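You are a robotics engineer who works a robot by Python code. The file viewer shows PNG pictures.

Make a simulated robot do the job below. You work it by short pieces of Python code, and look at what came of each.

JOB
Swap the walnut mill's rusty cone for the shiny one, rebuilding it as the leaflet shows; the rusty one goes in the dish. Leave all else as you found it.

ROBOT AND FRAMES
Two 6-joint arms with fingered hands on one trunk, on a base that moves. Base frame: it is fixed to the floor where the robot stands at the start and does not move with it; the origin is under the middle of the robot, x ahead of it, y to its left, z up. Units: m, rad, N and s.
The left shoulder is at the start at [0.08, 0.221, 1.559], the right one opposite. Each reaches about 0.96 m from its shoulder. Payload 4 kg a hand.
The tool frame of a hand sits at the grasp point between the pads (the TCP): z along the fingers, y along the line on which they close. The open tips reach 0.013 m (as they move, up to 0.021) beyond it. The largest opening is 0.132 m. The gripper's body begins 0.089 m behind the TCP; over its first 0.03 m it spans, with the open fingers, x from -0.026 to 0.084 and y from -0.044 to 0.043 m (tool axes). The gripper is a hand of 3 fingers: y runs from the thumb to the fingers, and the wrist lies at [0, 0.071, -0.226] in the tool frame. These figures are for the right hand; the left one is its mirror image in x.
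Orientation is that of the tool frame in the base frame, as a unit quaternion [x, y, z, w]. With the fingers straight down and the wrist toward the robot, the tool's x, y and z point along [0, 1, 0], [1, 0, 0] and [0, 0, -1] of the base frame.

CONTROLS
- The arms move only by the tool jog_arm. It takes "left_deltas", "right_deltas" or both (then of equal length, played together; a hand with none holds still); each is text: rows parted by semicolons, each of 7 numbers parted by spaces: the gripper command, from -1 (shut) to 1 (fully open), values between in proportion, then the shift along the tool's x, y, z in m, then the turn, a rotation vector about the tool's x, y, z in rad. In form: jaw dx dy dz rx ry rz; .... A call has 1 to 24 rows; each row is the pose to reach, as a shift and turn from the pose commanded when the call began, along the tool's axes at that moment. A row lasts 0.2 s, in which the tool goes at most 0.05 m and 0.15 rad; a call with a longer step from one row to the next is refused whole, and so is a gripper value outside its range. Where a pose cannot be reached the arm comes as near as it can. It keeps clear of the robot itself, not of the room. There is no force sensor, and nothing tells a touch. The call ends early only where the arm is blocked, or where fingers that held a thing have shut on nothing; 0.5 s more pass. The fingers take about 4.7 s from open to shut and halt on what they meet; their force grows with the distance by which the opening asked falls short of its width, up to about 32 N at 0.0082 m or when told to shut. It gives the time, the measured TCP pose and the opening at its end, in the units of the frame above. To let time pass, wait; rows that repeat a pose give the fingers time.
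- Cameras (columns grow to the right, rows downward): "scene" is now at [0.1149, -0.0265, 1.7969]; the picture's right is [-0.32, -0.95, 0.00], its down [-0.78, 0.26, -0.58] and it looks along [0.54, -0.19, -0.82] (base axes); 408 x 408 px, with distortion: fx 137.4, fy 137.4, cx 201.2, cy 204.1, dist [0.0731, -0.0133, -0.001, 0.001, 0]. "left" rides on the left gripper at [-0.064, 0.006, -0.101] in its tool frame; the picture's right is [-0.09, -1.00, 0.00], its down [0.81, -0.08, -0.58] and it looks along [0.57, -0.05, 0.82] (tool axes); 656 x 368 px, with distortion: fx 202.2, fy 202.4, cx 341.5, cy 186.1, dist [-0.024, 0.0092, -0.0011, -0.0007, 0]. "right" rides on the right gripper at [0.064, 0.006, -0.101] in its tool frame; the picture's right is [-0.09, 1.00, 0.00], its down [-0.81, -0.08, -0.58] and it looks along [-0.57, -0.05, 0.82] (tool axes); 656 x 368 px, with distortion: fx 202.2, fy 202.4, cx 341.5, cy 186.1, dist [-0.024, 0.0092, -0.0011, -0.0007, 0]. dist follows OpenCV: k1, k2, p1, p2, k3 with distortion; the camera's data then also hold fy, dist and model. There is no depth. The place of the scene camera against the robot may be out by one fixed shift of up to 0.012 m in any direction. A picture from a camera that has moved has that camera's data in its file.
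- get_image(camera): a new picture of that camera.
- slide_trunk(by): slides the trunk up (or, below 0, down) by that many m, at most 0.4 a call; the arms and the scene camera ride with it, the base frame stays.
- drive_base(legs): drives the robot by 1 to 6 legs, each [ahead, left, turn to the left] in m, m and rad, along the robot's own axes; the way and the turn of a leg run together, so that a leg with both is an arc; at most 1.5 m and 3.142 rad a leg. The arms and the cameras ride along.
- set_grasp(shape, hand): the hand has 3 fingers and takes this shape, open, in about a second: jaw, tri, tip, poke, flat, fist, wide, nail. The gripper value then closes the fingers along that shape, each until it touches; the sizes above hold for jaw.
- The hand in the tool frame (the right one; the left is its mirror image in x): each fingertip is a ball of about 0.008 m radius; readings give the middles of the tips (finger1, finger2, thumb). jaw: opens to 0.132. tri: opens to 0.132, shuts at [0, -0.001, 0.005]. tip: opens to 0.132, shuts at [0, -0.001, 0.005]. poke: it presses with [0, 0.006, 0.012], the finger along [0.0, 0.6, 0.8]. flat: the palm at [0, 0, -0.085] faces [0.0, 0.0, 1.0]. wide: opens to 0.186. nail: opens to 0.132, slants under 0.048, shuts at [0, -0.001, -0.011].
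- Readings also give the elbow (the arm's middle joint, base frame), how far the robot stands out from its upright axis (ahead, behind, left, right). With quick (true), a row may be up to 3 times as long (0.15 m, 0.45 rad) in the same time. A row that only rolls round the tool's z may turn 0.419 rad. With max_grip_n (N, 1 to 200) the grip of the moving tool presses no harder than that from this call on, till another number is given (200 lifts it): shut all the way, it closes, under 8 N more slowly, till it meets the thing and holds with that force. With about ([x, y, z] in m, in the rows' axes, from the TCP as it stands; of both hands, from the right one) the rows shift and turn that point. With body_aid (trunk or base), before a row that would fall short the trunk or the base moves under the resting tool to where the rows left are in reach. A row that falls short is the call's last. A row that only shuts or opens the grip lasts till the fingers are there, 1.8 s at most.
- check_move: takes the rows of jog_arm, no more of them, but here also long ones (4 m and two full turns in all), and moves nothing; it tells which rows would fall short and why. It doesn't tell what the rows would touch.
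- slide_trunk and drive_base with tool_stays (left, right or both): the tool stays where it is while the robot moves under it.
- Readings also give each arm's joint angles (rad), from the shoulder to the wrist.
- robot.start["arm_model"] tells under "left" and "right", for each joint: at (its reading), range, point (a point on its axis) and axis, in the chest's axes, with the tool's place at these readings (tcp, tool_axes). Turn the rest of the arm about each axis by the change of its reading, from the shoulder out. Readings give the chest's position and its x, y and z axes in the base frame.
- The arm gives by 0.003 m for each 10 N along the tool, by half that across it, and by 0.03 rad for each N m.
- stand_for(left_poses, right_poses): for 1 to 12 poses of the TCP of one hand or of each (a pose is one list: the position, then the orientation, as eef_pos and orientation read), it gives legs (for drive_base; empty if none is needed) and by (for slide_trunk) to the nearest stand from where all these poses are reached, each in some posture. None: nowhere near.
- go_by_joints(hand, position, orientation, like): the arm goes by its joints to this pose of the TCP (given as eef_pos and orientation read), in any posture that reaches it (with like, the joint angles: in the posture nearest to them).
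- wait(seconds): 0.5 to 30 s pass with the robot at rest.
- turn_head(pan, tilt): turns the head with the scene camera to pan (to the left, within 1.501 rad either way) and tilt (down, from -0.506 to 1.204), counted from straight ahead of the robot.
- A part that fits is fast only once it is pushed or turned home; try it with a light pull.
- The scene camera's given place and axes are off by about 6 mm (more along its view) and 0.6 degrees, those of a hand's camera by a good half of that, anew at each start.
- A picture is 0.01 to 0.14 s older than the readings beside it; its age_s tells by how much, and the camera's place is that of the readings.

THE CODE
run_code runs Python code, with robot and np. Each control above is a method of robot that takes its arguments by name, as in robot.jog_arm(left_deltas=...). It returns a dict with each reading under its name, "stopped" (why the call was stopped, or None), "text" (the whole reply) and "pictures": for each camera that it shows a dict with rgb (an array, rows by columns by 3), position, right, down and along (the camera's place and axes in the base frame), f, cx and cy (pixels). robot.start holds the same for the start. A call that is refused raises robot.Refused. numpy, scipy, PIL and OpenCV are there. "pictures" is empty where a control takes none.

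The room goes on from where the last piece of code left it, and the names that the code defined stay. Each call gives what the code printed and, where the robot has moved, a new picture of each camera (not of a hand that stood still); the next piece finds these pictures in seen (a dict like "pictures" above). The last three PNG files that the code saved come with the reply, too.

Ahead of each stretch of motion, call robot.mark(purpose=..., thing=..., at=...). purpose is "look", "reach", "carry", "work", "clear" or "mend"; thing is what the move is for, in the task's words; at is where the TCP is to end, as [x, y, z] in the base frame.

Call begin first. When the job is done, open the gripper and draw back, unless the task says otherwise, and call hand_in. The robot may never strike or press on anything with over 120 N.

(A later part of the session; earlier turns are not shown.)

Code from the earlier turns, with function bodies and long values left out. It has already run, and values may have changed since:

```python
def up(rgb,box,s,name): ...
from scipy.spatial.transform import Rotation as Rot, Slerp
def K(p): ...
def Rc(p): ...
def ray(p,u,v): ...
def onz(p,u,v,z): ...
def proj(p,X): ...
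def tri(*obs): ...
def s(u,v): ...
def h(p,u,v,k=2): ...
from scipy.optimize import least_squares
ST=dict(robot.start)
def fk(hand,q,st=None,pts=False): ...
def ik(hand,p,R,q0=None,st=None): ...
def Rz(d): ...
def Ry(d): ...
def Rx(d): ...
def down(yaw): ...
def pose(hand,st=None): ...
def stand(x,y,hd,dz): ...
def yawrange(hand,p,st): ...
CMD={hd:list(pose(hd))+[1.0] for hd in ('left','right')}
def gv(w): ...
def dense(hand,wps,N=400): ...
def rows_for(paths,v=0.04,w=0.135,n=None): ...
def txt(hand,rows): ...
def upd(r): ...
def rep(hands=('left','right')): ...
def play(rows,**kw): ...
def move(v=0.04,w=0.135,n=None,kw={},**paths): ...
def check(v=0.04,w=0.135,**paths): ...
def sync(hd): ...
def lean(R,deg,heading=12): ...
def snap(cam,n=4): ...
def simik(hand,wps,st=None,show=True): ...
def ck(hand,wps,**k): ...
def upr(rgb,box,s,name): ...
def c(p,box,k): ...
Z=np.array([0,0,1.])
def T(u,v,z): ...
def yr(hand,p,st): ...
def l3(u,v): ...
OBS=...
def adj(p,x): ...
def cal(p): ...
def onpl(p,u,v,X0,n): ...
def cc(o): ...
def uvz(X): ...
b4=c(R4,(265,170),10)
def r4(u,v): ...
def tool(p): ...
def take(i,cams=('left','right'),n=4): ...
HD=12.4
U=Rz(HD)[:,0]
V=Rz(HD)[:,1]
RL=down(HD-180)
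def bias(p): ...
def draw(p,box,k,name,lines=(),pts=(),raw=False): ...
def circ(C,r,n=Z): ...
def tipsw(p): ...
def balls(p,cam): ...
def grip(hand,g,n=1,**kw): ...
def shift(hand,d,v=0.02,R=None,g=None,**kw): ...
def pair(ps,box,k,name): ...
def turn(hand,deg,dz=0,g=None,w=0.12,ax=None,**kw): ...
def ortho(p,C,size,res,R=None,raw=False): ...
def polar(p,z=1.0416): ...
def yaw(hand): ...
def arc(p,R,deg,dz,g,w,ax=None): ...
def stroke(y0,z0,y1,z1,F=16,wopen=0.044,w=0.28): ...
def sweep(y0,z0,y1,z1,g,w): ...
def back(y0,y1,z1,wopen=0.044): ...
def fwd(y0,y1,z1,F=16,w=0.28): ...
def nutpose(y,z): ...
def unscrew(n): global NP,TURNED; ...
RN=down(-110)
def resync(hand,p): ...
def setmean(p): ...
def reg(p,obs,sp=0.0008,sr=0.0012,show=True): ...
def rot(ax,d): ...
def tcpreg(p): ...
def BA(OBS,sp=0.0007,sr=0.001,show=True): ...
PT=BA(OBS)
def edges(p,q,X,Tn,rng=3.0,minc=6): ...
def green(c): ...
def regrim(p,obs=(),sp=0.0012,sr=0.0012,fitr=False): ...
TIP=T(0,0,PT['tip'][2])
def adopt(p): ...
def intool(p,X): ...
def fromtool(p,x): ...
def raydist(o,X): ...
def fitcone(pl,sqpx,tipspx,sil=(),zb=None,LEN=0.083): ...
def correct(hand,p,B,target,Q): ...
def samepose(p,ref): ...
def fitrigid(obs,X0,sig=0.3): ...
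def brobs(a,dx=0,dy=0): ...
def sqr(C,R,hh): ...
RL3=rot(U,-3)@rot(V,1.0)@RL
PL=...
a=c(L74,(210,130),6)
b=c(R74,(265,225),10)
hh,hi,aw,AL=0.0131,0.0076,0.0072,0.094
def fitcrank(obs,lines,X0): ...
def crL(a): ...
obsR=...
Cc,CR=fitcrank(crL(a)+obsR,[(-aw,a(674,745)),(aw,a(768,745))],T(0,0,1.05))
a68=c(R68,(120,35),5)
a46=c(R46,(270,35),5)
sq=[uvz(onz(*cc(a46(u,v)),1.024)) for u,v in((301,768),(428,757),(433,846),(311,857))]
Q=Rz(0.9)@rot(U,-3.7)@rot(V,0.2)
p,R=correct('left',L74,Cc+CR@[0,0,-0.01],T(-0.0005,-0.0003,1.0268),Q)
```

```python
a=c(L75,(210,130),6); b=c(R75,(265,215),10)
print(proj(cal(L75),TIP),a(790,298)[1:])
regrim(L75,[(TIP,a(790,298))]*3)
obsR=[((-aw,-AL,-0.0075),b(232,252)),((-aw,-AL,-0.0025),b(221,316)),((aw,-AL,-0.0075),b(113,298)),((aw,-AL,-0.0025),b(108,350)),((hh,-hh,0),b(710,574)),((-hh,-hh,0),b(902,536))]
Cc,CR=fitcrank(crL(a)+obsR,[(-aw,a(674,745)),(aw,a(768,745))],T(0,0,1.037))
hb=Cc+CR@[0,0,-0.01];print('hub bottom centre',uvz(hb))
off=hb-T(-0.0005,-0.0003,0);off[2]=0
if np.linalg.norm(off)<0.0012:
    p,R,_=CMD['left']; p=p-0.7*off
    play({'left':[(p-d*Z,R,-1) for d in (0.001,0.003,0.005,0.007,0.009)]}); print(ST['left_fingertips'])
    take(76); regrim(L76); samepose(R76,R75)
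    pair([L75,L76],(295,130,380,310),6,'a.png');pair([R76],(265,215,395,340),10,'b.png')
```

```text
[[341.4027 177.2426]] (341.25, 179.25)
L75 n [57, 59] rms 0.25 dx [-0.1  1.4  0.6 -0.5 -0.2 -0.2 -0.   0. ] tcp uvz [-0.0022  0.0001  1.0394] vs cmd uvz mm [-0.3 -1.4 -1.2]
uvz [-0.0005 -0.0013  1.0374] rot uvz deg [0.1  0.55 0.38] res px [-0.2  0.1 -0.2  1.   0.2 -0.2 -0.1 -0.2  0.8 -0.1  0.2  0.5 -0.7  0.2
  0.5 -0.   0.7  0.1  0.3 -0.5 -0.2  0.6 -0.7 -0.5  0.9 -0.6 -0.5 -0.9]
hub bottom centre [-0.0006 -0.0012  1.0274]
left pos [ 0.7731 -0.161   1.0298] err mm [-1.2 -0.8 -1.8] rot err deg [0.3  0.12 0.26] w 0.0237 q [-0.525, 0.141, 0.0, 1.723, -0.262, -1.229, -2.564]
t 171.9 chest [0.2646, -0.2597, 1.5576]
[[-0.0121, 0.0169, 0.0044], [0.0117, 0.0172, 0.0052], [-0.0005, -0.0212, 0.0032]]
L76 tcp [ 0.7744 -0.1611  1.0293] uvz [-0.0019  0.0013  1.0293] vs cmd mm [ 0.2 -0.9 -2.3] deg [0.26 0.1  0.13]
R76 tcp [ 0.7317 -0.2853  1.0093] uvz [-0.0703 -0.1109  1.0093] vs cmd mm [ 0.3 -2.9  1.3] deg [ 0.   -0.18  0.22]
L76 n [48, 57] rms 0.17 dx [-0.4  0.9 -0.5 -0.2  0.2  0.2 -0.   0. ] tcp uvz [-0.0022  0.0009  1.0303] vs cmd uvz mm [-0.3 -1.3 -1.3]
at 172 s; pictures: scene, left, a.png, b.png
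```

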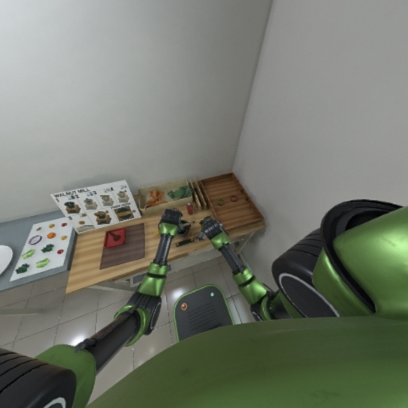

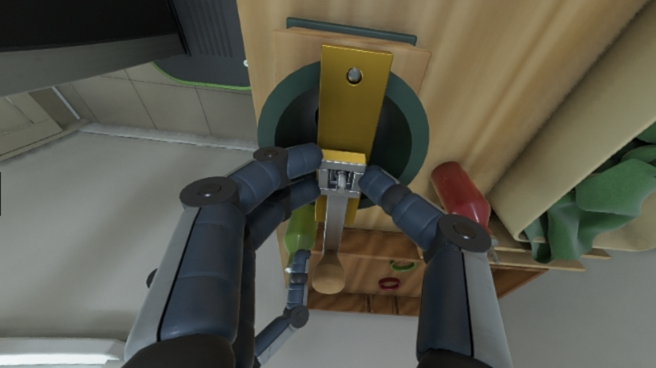

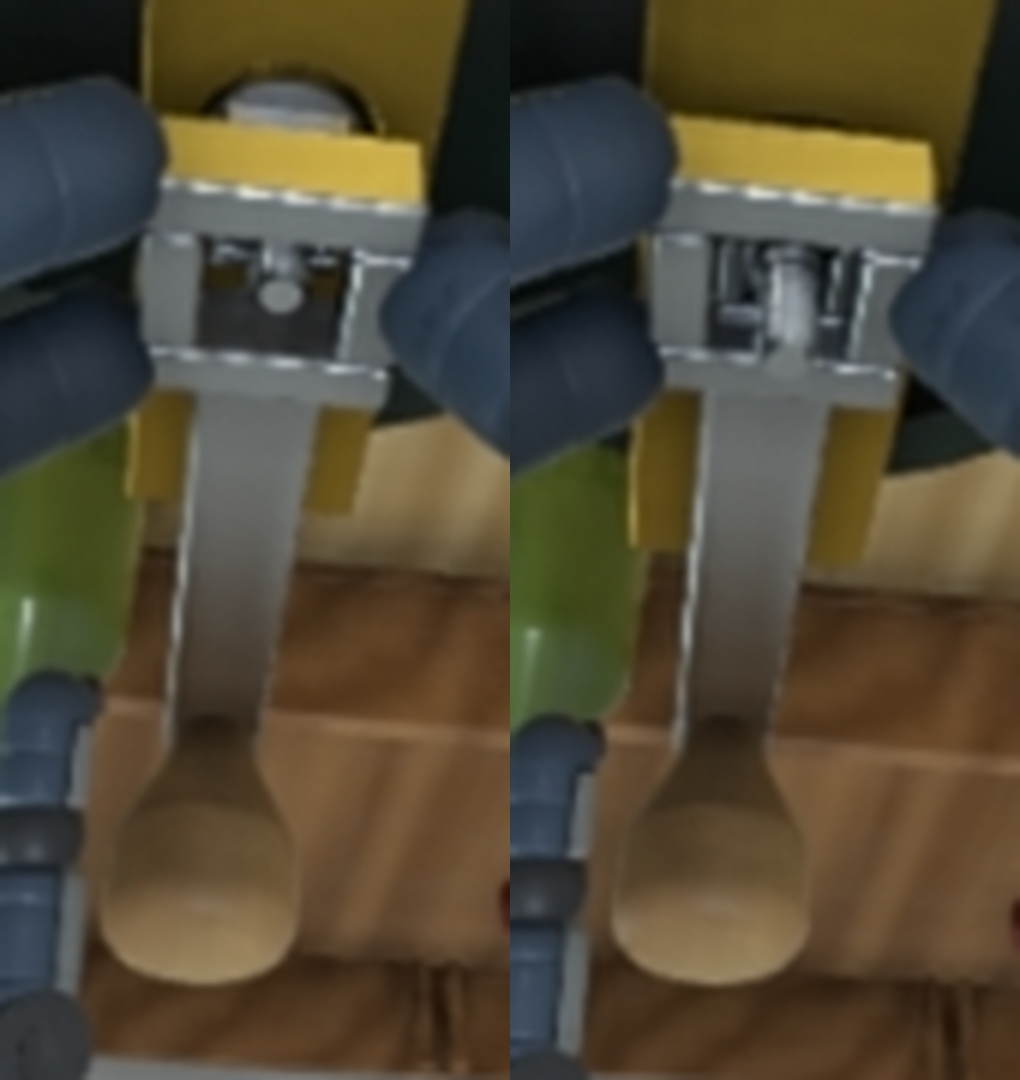

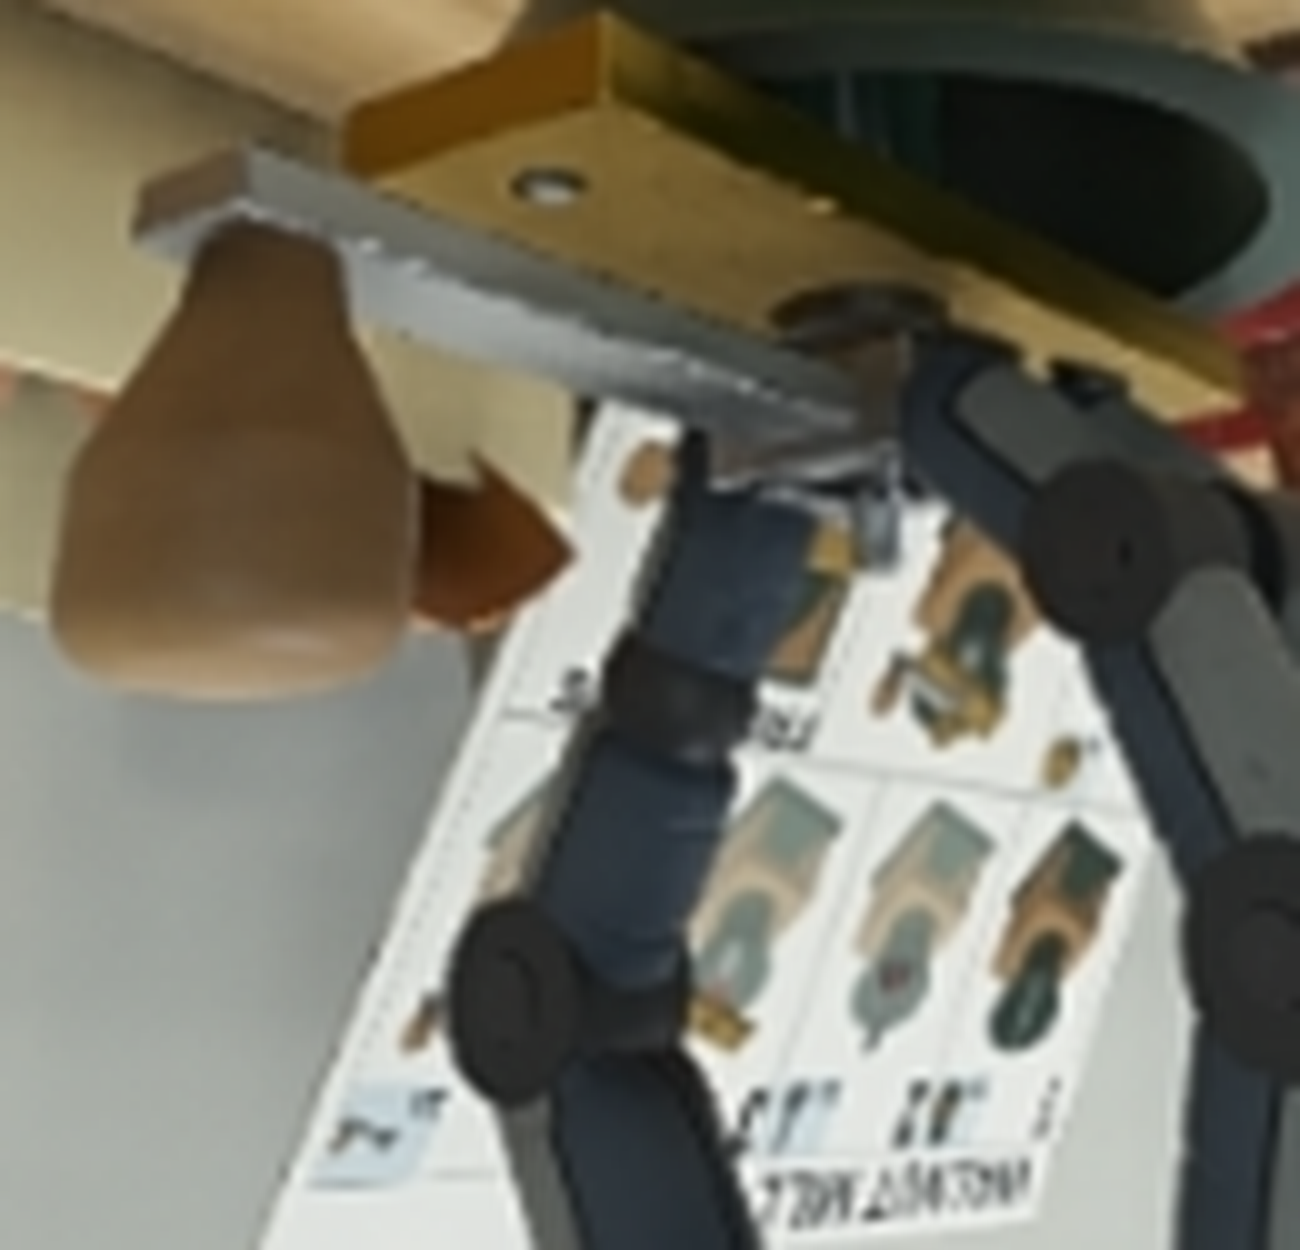

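```python
shift('left',-0.0066*Z,v=0.0023); take(77); regrim(L77)
robot.mark(purpose='clear',thing='crank of the walnut mill',at=T(0,0,1.06).tolist())
grip('left',gv(0.044)); take(78)
move(left=[(CMD['left'][0]+0.036*Z,RL,gv(0.048))],v=0.018); take(79); regrim(L79); regrim(R79)
pair([L36,L79],(305,120,365,200),12,'a.png');pair([R77,R79],(265,205,405,305),5.5,'b.png')
draw(R79,(265,205,405,305),10,'c.png',[],[PT[k] for k in('hubNL','hubNR','hubFR','tip','armNR')])
a=c(L35,(200,110),8)
for z in (0.8735,0.875,0.8765): print(z,intool(L35,onz(*cc(a(1105,552)),z)),np.linalg.norm(onz(*cc(a(898,540)),z)-onz(*cc(a(1310,560)),z)),onz(*cc(a(1105,552)),z))
```

```text
left pos [ 0.7737 -0.1613  1.0253] err mm [-0.6 -1.1  0.3] rot err deg [ 0.4  -0.12  0.11] w 0.0238 q [-0.525, 0.138, 0.0, 1.714, -0.264, -1.213, -2.559]
t 172.6 chest [0.2642, -0.26, 1.5577]
L77 tcp [ 0.7743 -0.1619  1.0261] uvz [-0.0022  0.0005  1.0261] vs cmd mm [ 0.  -1.7  1.1] deg [ 0.25 -0.11  0.12]
R77 tcp [ 0.7314 -0.2855  1.0094] uvz [-0.0706 -0.111   1.0094] vs cmd mm [ 0.1 -3.1  1.4] deg [ 0.01 -0.19  0.22]
L77 n [47, 57] rms 0.16 dx [ 0.1 -0.6  0.1 -0.1 -0.  -0.  -0.   0. ] tcp uvz [-0.0022  0.0009  1.0256] vs cmd uvz mm [-0.3 -1.2  0.6]
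left pos [ 0.7732 -0.1612  1.023 ] err mm [-1.1 -1.  -2. ] rot err deg [0.23 0.02 0.01] w 0.043 q [-0.525, 0.138, 0.0, 1.709, -0.262, -1.208, -2.557]
t 173.8 chest [0.2643, -0.2598, 1.5576]
tips [[-0.0116, 0.0278, 0.0048], [0.0115, 0.0301, 0.0046], [-0.0002, -0.0312, 0.0042]]
L78 tcp [ 0.7745 -0.1609  1.0219] uvz [-0.0017  0.0014  1.0219] vs cmd mm [ 0.3 -0.7 -3.1] deg [ 0.23 -0.    0.1 ]
R78 tcp [ 0.7315 -0.2854  1.0094] uvz [-0.0705 -0.1109  1.0094] vs cmd mm [ 0.2 -3.   1.4] deg [ 0.   -0.19  0.22]
left pos [ 0.7734 -0.1616  1.0598] err mm [-0.9 -1.4 -1.2] rot err deg [-0.23 -0.11  0.1 ] w 0.0471 q [-0.578, 0.182, 0.0, 1.761, -0.361, -1.339, -2.599]
t 174.9 chest [0.2646, -0.2597, 1.5576]
L79 tcp [ 0.7741 -0.1615  1.059 ] uvz [-0.0023  0.001   1.059 ] vs cmd mm [-0.2 -1.3 -2. ] deg [-0.18 -0.04  0.07]
R79 tcp [ 0.7317 -0.2853  1.0093] uvz [-0.0703 -0.1109  1.0093] vs cmd mm [ 0.3 -2.9  1.3] deg [ 0.   -0.18  0.22]
L79 n [78, 73] rms 0.16 dx [-0.1  1.5 -0.1 -0.5  0.1  0.  -0.   0. ] tcp uvz [-0.0023 -0.0003  1.06  ] vs cmd uvz mm [-0.4 -2.5 -1. ]
R79 n [64, 53] rms 0.31 dx [-0.2  1.3 -1.2 -0.5 -0.3 -0.4 -0.   0. ] tcp uvz [-0.0702 -0.1112  1.0111] vs cmd uvz mm [-0.2 -3.2  3.1]
0.8735 [ 0.0018 -0.0002  0.0046] 0.03140466642981523 [0.8172 0.0297 0.8735]
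0.875 [ 0.0009 -0.0002  0.0031] 0.030948245720351576 [0.8163 0.03   0.875 ]
0.8765 [-0.0001 -0.0001  0.0016] 0.03049182501088789 [0.8154 0.0303 0.8765]
at 175 s; pictures: scene, left, a.png, b.png, c.png
```

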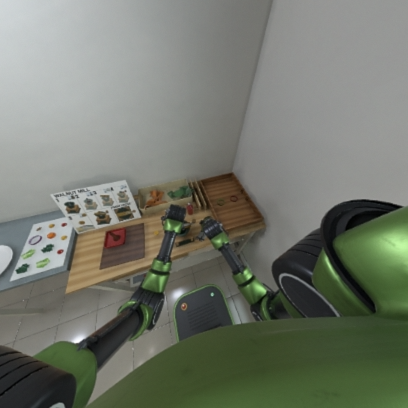

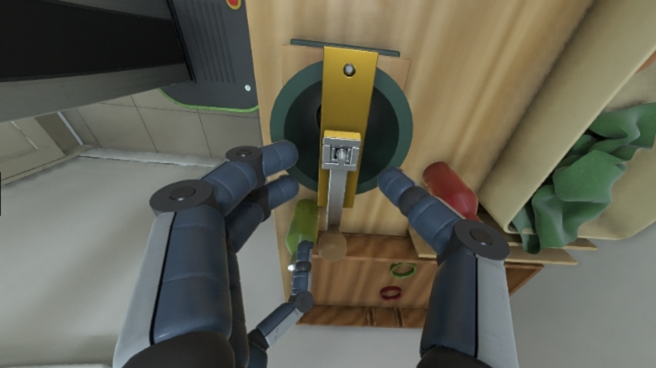

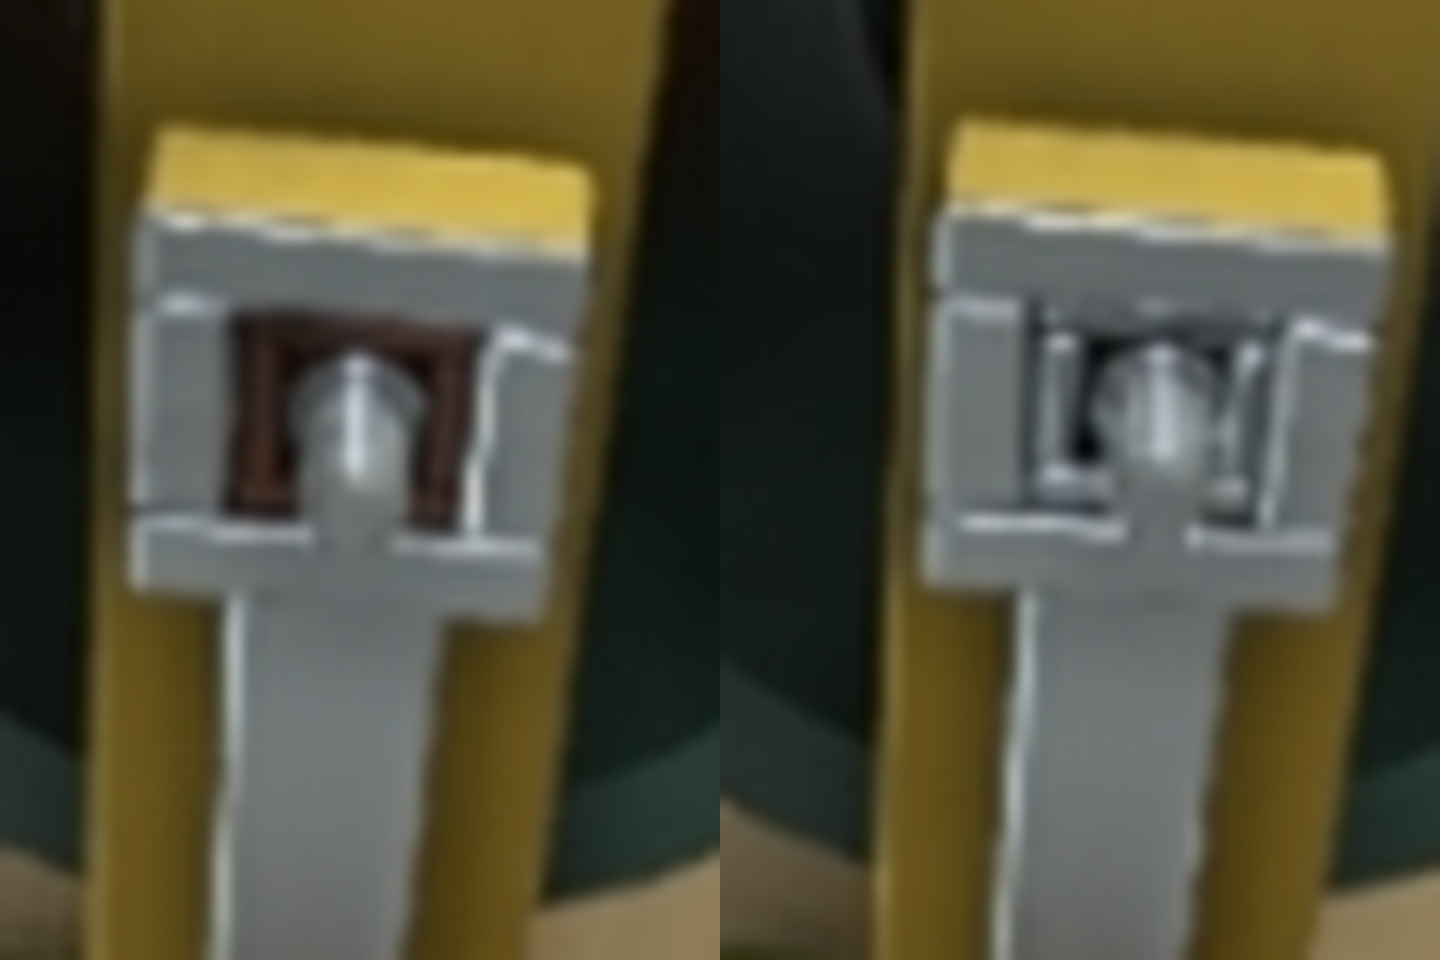

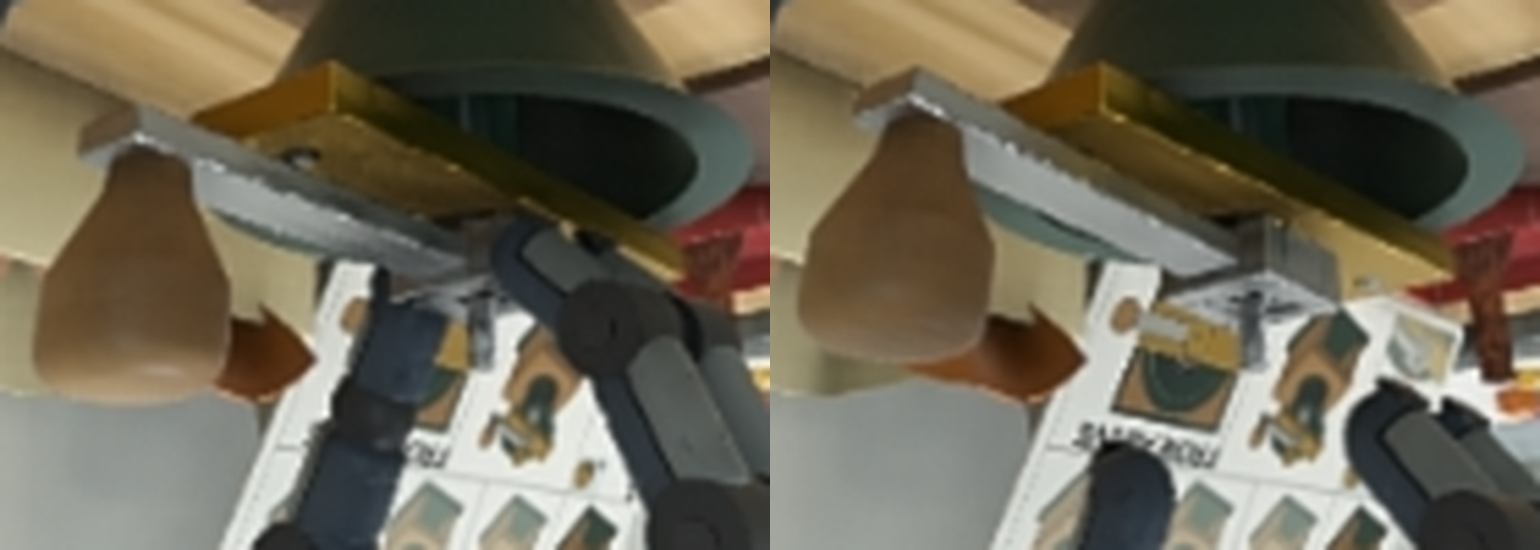

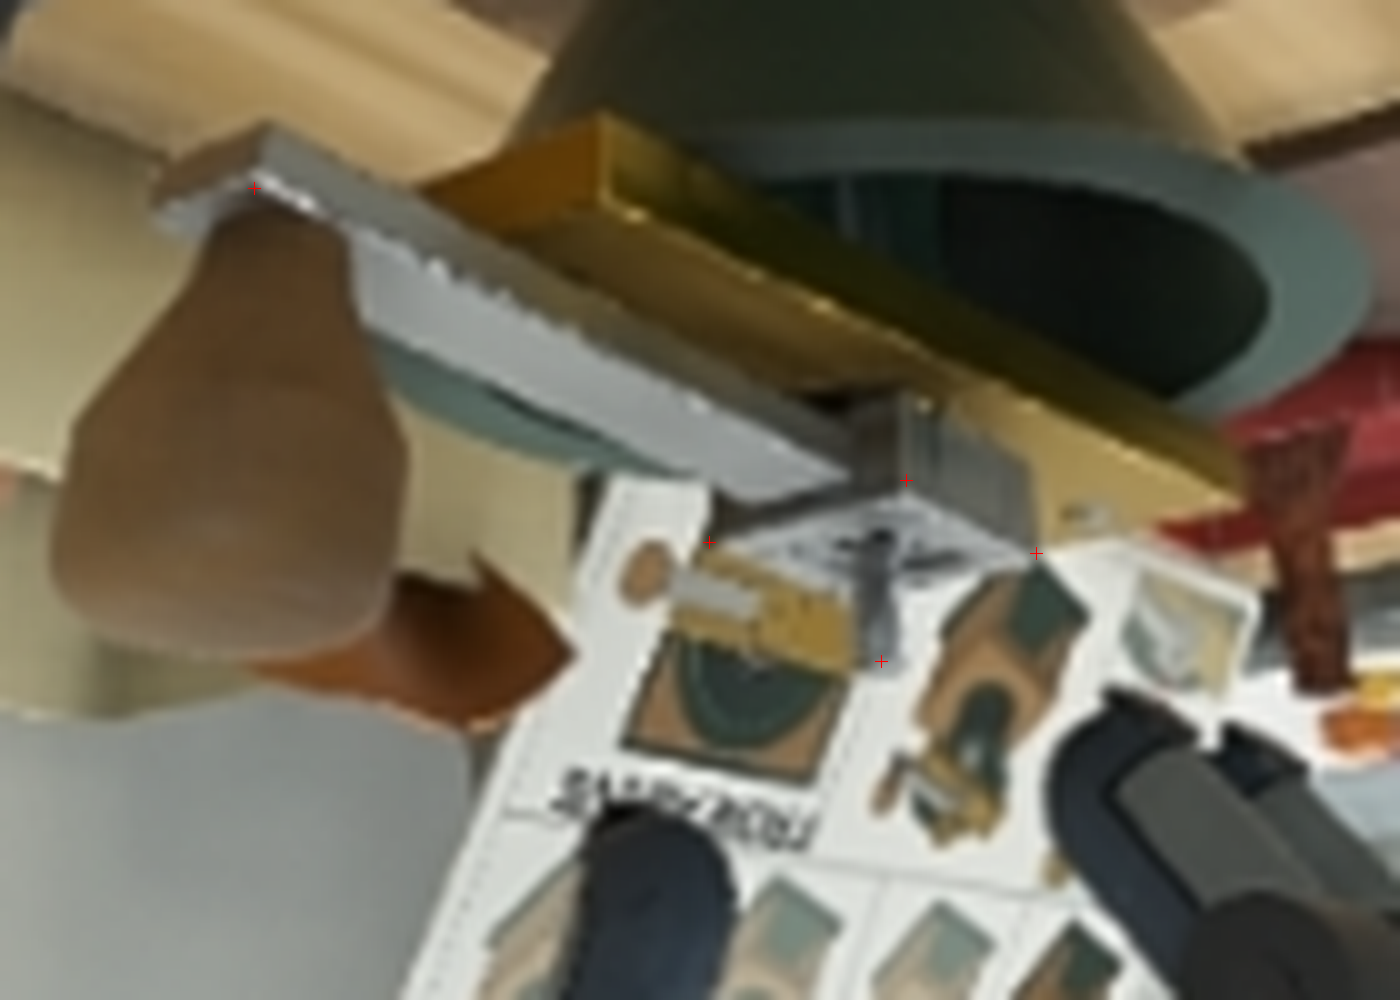

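```python
adopt(L79)
GN=np.array([0.8160,0.0301,0.876])-0.001*RN[:,1]
robot.mark(purpose='reach',thing='brass nut of the walnut mill',at=GN.tolist())
PL=[(T(0.005,0.035,1.068),down(-160)),(T(0.045,0.135,1.04),down(-135)),(GN+0.07*Z,down(-113),gv(0.046)),(GN+0.025*Z,RN,gv(0.044))]
a=ck('left',PL);print(a)
rows=rows_for({'left':PL},v=0.033); rows['left']+=[(GN+d*Z,RN,gv(0.044)) for d in(0.014,0.006)]
play(rows); take(80,('left',))
t=L80['tcp'][0]
draw(L80,(280,120,400,230),9,'a.png',balls(L80,L80)+[circ(np.r_[t[:2],0.8755]+0.001*RN[:,1],0.0153)],[np.r_[t[:2],0.8755]+0.001*RN[:,1]])
```

```text
(9, 'every row is in reach')
left pos [0.8155 0.0342 0.8821] err mm [-0.8  3.2  0.1] rot err deg [ 0.49  0.15 -0.04] w 0.0441 q [-0.244, 0.379, 0.0, 0.958, -0.726, -1.178, -1.672]
t 177.7 chest [0.265, -0.2593, 1.5576]
L80 tcp [0.8167 0.0336 0.8827] uvz [0.0812 0.1824 0.8827] vs cmd mm [0.3 2.6 0.7] deg [ 0.31  0.1  -0.14]
at 178 s; pictures: scene, left, a.png
```

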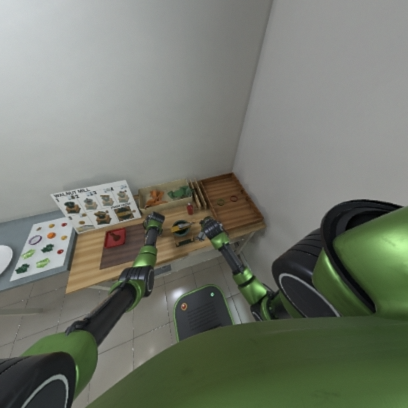

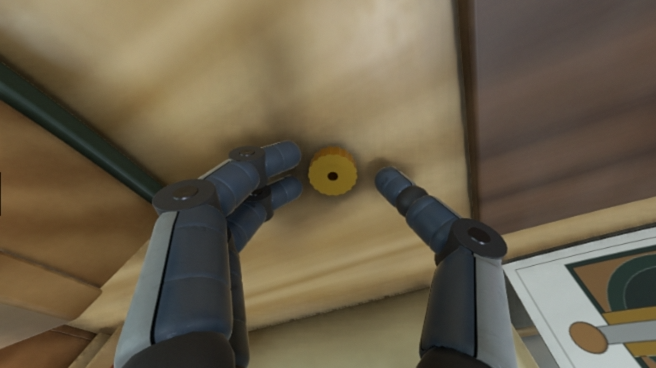

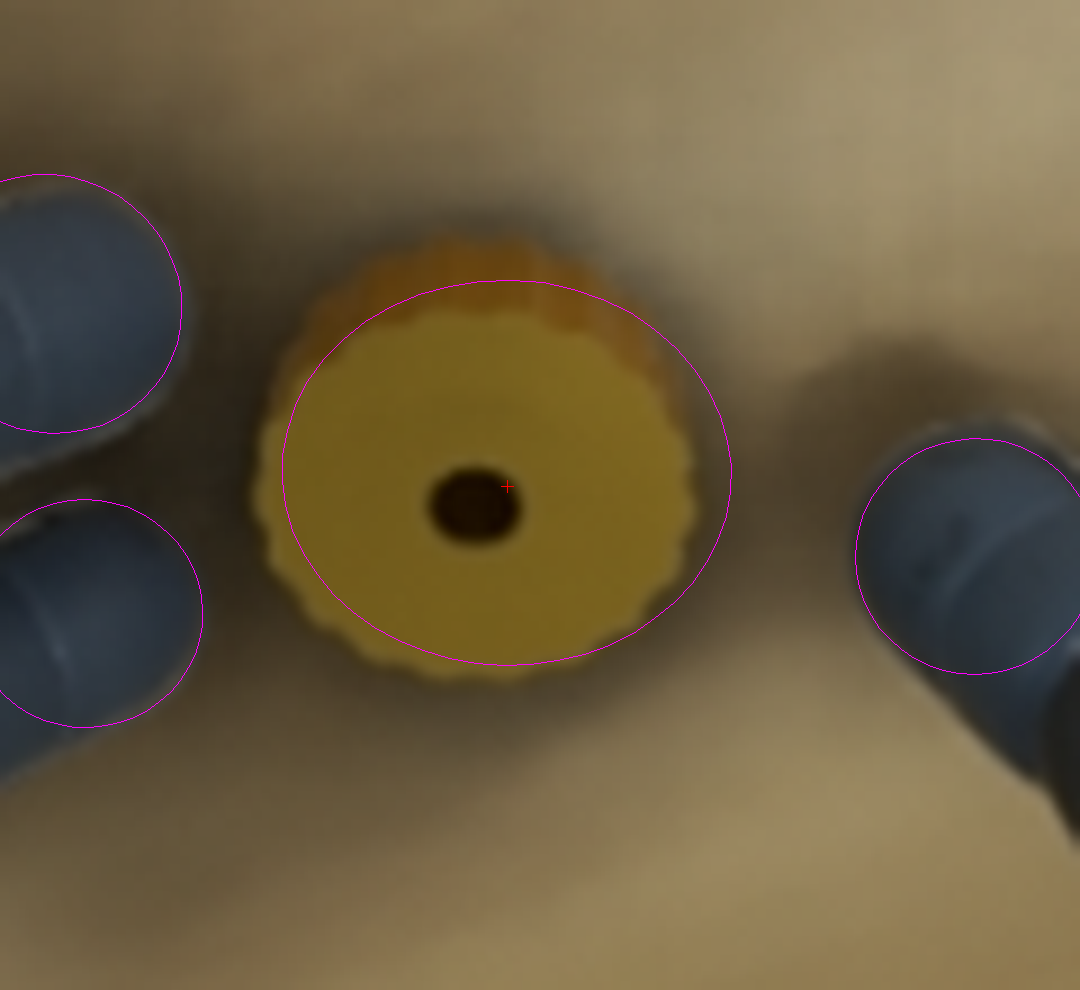

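```python
d=0.0022*RN[:,1]+0.001*RN[:,0]; d[2]=-0.0066
shift('left',d,v=0.0035)
grip('left',-1,max_grip_n=14); take(81,('left',))
RN2=down(-160); PN=T(0,0,1.056)-0.001*RN2[:,1]
robot.mark(purpose='carry',thing='brass nut of the walnut mill',at=T(0,0,1.043).tolist())
p=CMD['left'][0]
PL=[(p+0.04*Z,down(-111)),(T(0.045,0.135,1.04),down(-133)),(T(0.006,0.035,1.075),down(-155)),(PN+0.014*Z,RN2)]
a=ck('left',PL);print(a)
if ST['left_grip_width']>0.017 and 'every' in a[1]:
    rows=rows_for({'left':PL},v=0.03); rows['left']=[(p+0.008*Z,RN,-1)]+rows['left']+[(PN+d*Z,RN2,-1) for d in(0.006,0)]
    play(rows); print(ST['left_fingertips']); take(82); regrim(L82); regrim(R82)
    pair([L81,L82],(300,125,375,215),10,'a.png');pair([R82],(315,235,395,305),16,'b.png')
```

```text
left pos [0.8159 0.0312 0.8748] err mm [-0.6  2.6 -0.6] rot err deg [ 0.49  0.15 -0.04] w 0.0441 q [-0.248, 0.391, 0.0, 0.916, -0.733, -1.159, -1.649]
t 178.5 chest [0.265, -0.2593, 1.5577]
left pos [0.8159 0.0313 0.8746] err mm [-0.6  2.7 -0.8] rot err deg [ 0.49  0.15 -0.04] w 0.0218 q [-0.248, 0.391, 0.0, 0.918, -0.733, -1.159, -1.649]
t 180.2 chest [0.2652, -0.259, 1.5585]
tips [[-0.0115, 0.018, 0.0052], [0.0117, 0.0189, 0.0054], [-0.0001, -0.0183, 0.0034]]
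L81 tcp [0.817  0.0315 0.8747] uvz [0.081  0.1802 0.8747] vs cmd mm [ 0.4  2.8 -0.7] deg [ 0.28  0.07 -0.08]
(9, 'every row is in reach')
left pos [ 0.7754 -0.16    1.0555] err mm [-2.1  1.6 -0.5] rot err deg [ 0.12 -0.23  0.11] w 0.0205 q [-0.593, 0.195, 0.0, 1.728, -0.447, -1.377, -2.463]
t 183.5 chest [0.2659, -0.259, 1.5588]
[[-0.0115, 0.018, 0.0052], [0.0117, 0.0189, 0.0054], [0.001, -0.0183, 0.0042]]
L82 tcp [ 0.7764 -0.1606  1.0556] uvz [0.0002 0.0014 1.0556] vs cmd mm [-1.1  1.  -0.4] deg [ 0.03 -0.07  0.17]
R82 tcp [ 0.7317 -0.2853  1.0094] uvz [-0.0703 -0.1109  1.0094] vs cmd mm [ 0.4 -2.9  1.4] deg [ 0.   -0.19  0.22]
L82 n [58, 61] rms 0.16 dx [-0.2 -0.1 -0.  -0.   0.1  0.1 -0.   0. ] tcp uvz [-0.0001  0.0014  1.0556] vs cmd uvz mm [-1.1  1.2 -0.4]
R82 n [62, 56] rms 0.35 dx [-0.   1.5 -0.9 -0.5 -0.2 -0.3 -0.   0. ] tcp uvz [-0.0701 -0.1108  1.0112] vs cmd uvz mm [-0.1 -2.8  3.2]
at 184 s; pictures: scene, left, a.png, b.png
```

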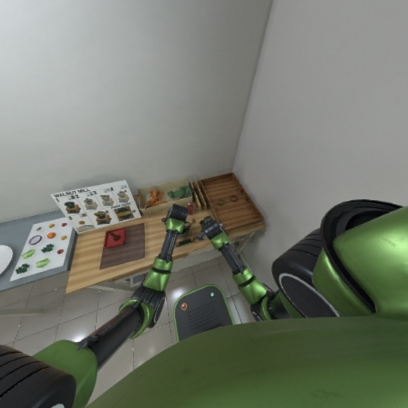

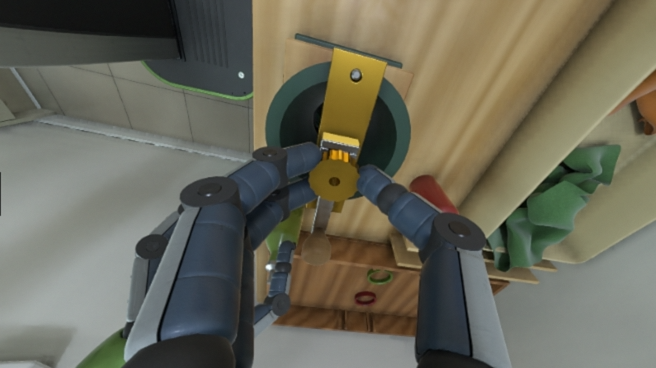

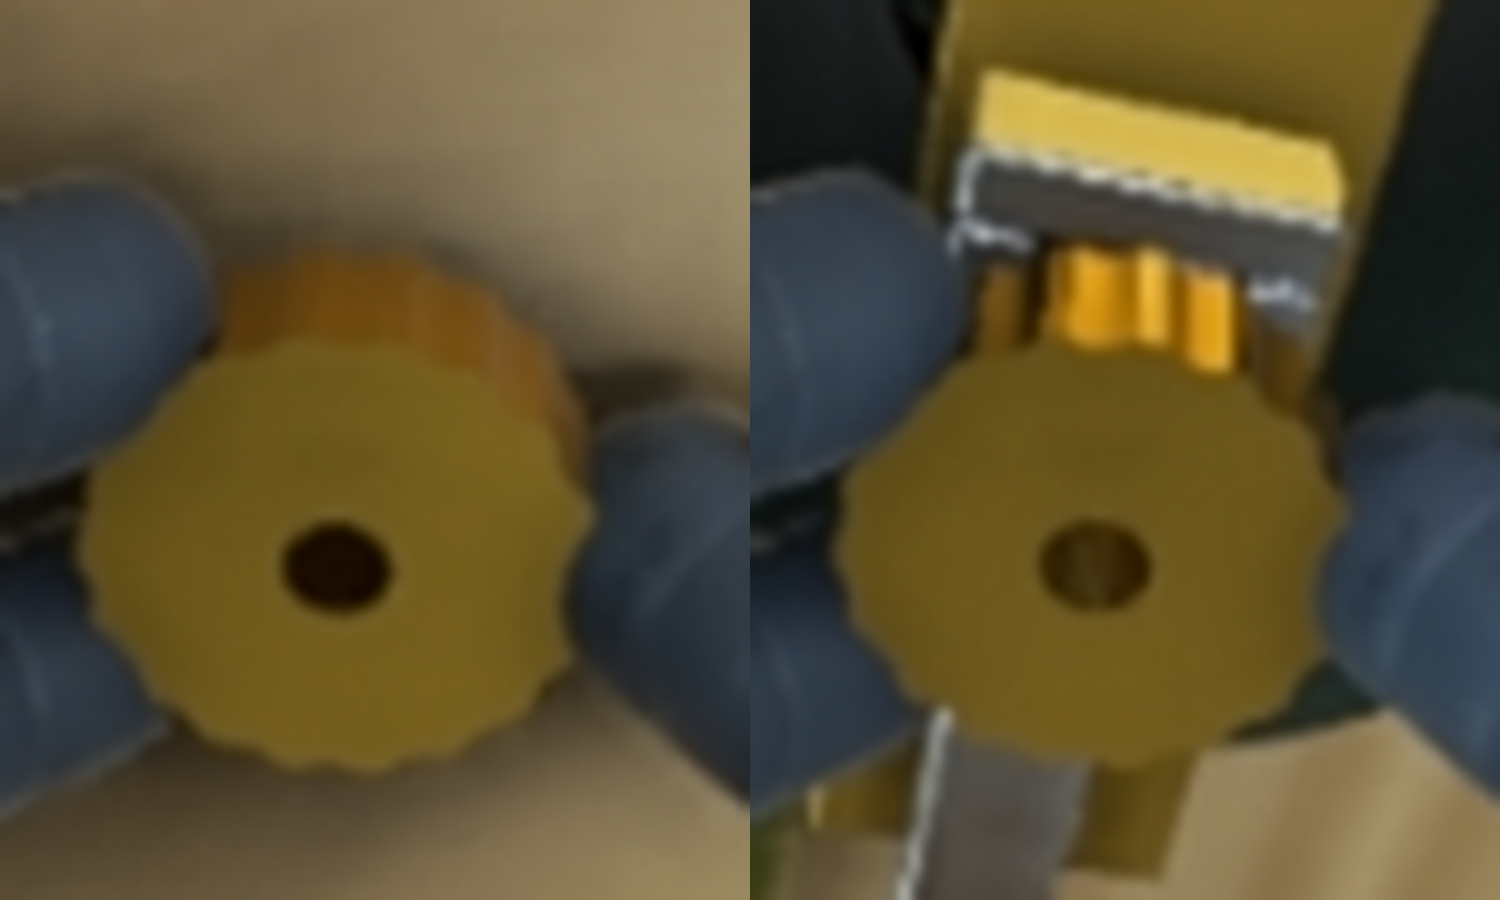

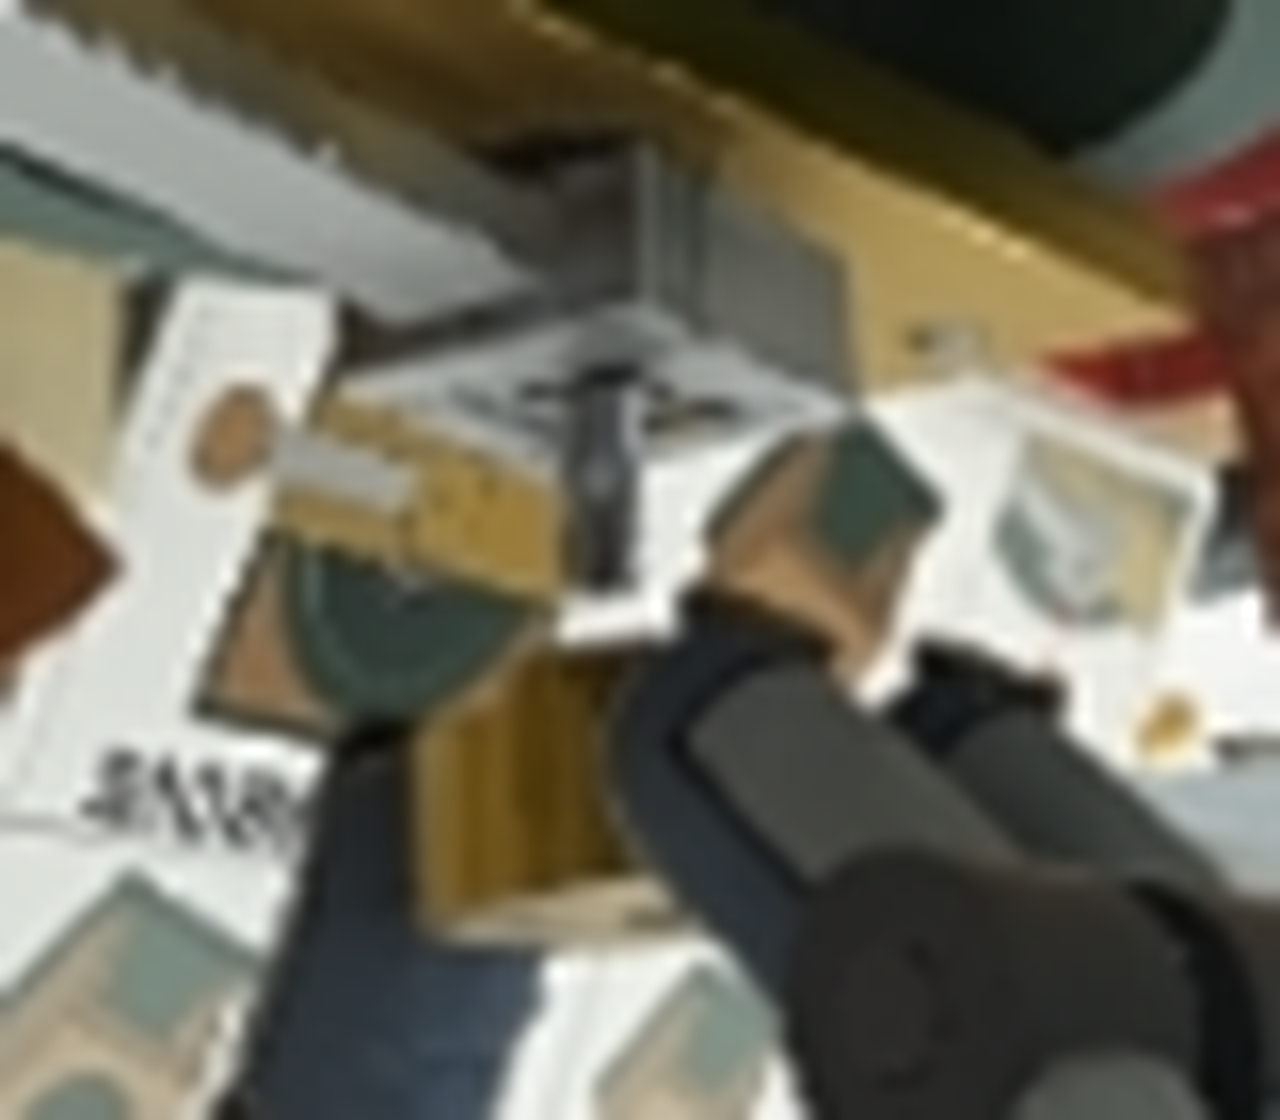

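```python
import copy
b=c(R82,(315,235),16); regrim(R82,[(TIP,b(602,583))]*2); a=c(L82,(225,125),10)
print(proj(cal(R82),TIP),b(602,583)[1:])
Nc,e=tri(cc(a(1095,566)),cc(b(668,917)));print('nut',uvz(Nc),e,'L only',uvz(onz(*cc(a(1095,566)),Nc[2])), 'left sil',np.linalg.norm(raydist(b(413,820),Nc-0.006*Z)))
r4_=copy.copy(R4); regrim(r4_,[(PT[k],o) for k in OBS for o in OBS[k] if o[0] is R4 and k[:2] in('br','pi')])
print('ref left sil',np.linalg.norm(raydist((r4_,)+b4(756,900)[1:],T(0,0,1.034))))
for p,o in ((L7,c(L7,(300,140),11)(404,453)),(L8,c(L8,(230,140),11)(1158,455)),(L19,c(L19,(300,140),11)(414,463)),(L20,c(L20,(230,140),11)(1161,456))):
    regrim(p); print('  ref',uvz(tri(cc(o),cc((r4_,)+b4(892,957)[1:]))[0]))
draw(R82,(315,235,395,305),16,'b.png',[circ(Nc,0.015),circ(Nc-0.012*Z,0.015),circ(Nc,0.0031)],[Nc,TIP])
draw(L82,(300,125,375,215),12,'a.png',[circ(Nc,0.015),circ(Nc-0.012*Z,0.015),circ(Nc,0.0031)],[Nc])
```

```text
R82 n [63, 54] rms 0.36 dx [ 0.2  1.6 -0.3 -0.7 -0.3 -0.5 -0.   0. ] tcp uvz [-0.0699 -0.1103  1.0109] vs cmd uvz mm [ 0.1 -2.3  2.9]
[[352.339  270.6422]] (352.15625, 270.96875)
nut [-0.0022  0.0013  1.0568] [0.0003, 0.0003] L only [-0.002   0.0011  1.0568] left sil 0.015693123881235428
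R4 n [60, 50] rms 0.29 dx [ 0.2  0.8 -0.4 -0.2 -0.4 -0.4 -0.   0. ] tcp uvz [-0.069  -0.111   1.0208] vs cmd uvz mm [-0.3 -1.6  0.8]
ref left sil 0.014722004701779074
L7 n [56, 58] rms 0.18 dx [ 1.3  0.3  0.5 -0.2  0.3  0.1 -0.   0. ] tcp uvz [0.0007 0.0011 1.0417] vs cmd uvz mm [ 0.1 -2.2 -2.3]
  ref [ 0.0001 -0.0001  1.0407]
L8 n [55, 62] rms 0.15 dx [ 0.4  0.8  0.5 -0.5  0.2  0.1 -0.   0. ] tcp uvz [0.0011 0.0017 1.0418] vs cmd uvz mm [ 0.5 -1.9  0.8]
  ref [ 0.0001 -0.0001  1.0407]
L19 n [58, 62] rms 0.19 dx [ 0.4  0.1 -0.5 -0.2  0.1  0.  -0.   0. ] tcp uvz [0.0006 0.0014 1.0432] vs cmd uvz mm [ 0.3 -0.7  2.3]
  ref [-0.0003 -0.001   1.041 ]
L20 n [58, 68] rms 0.26 dx [ 0.4 -0.8  0.3 -0.2  0.2  0.1 -0.   0. ] tcp uvz [-0.0009  0.0019  1.0438] vs cmd uvz mm [-0.8 -2.4 -0.9]
  ref [0.0008 0.0002 1.0408]
at 184 s; pictures: b.png, a.png
```

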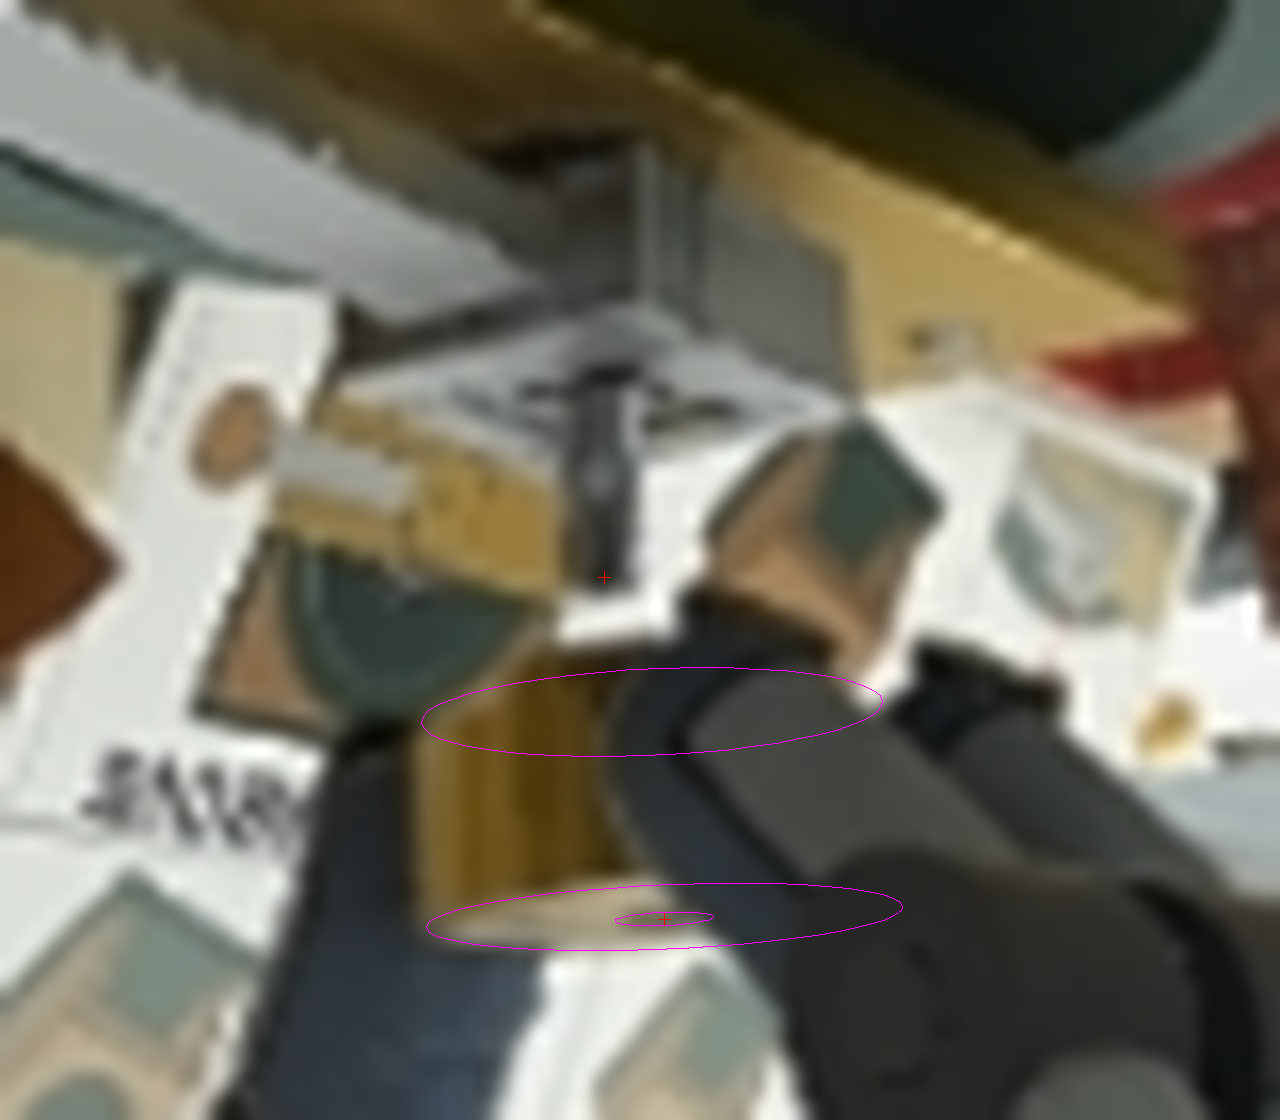

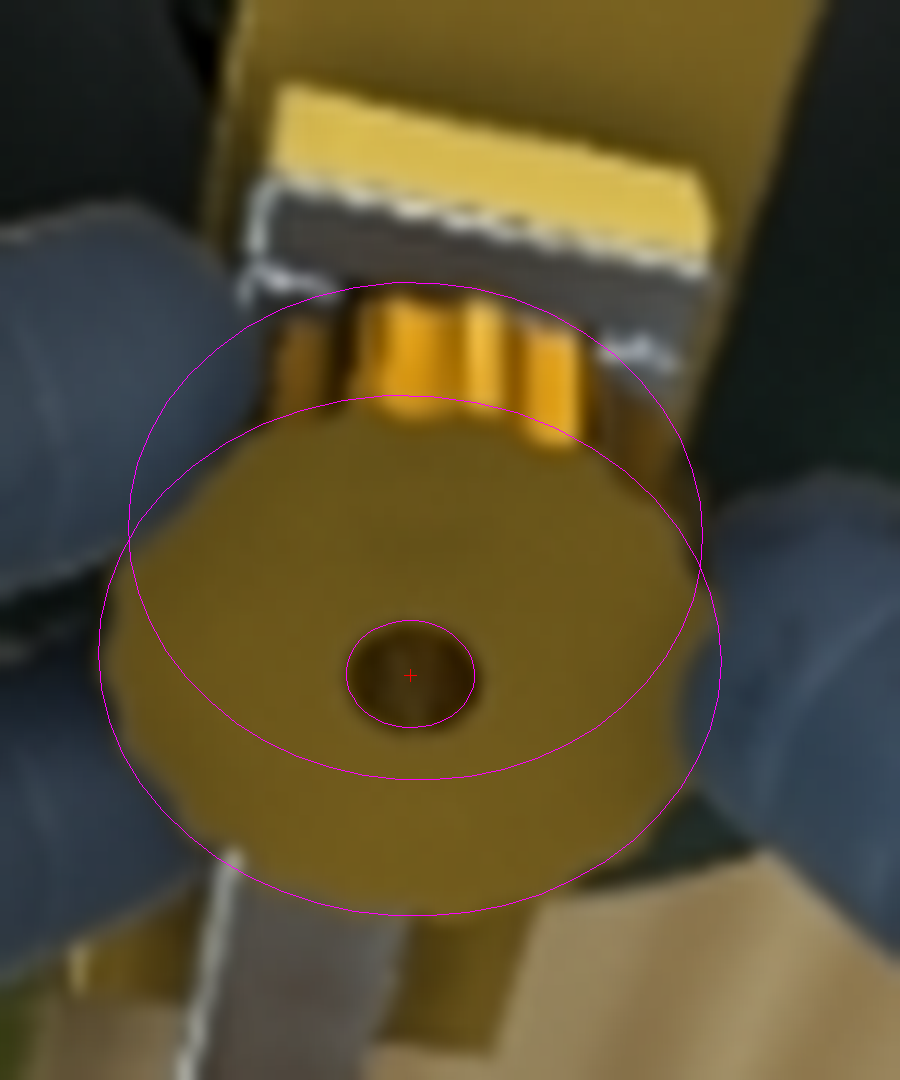

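```python
shift('left',0.0018*U-0.0009*V-0.0058*Z,v=0.003); take(83); regrim(L83); samepose(R83,R82)
a=c(L83,(225,125),10); z=Nc[2]+tcpreg(L83)[0][2]-tcpreg(L82)[0][2]; N2=onz(*cc(a(1095,566)),z); print(uvz(N2))
C0=T(0,0,z)
draw(R83,(315,235,395,305),16,'b.png',[circ(C0,0.015),circ(C0-0.012*Z,0.015),circ(C0,0.0031)],[TIP])
draw(L83,(300,125,375,215),12,'a.png',[circ(C0,0.015),circ(C0-0.012*Z,0.015),circ(C0,0.0031)],[C0])
```

```text
left pos [ 0.7775 -0.161   1.0489] err mm [-1.9  1.1 -1.3] rot err deg [ 0.09 -0.07  0.11] w 0.0205 q [-0.592, 0.197, 0.0, 1.709, -0.449, -1.361, -2.456]
t 184.6 chest [0.2661, -0.2593, 1.5588]
L83 tcp [ 0.7775 -0.1617  1.0495] uvz [0.0009 0.     1.0495] vs cmd mm [-2.   0.4 -0.7] deg [-0.01 -0.01  0.21]
R83 tcp [ 0.7317 -0.2855  1.0093] uvz [-0.0703 -0.1111  1.0093] vs cmd mm [ 0.3 -3.1  1.3] deg [ 0.01 -0.18  0.22]
L83 n [57, 62] rms 0.16 dx [ 1.2  0.3 -0.4 -0.2  0.3  0.1 -0.   0. ] tcp uvz [0.0021 0.0002 1.05  ] vs cmd uvz mm [-0.7  1.  -0.2]
[ 0.0002 -0.0001  1.0513]
at 185 s; pictures: scene, left, b.png, a.png
```

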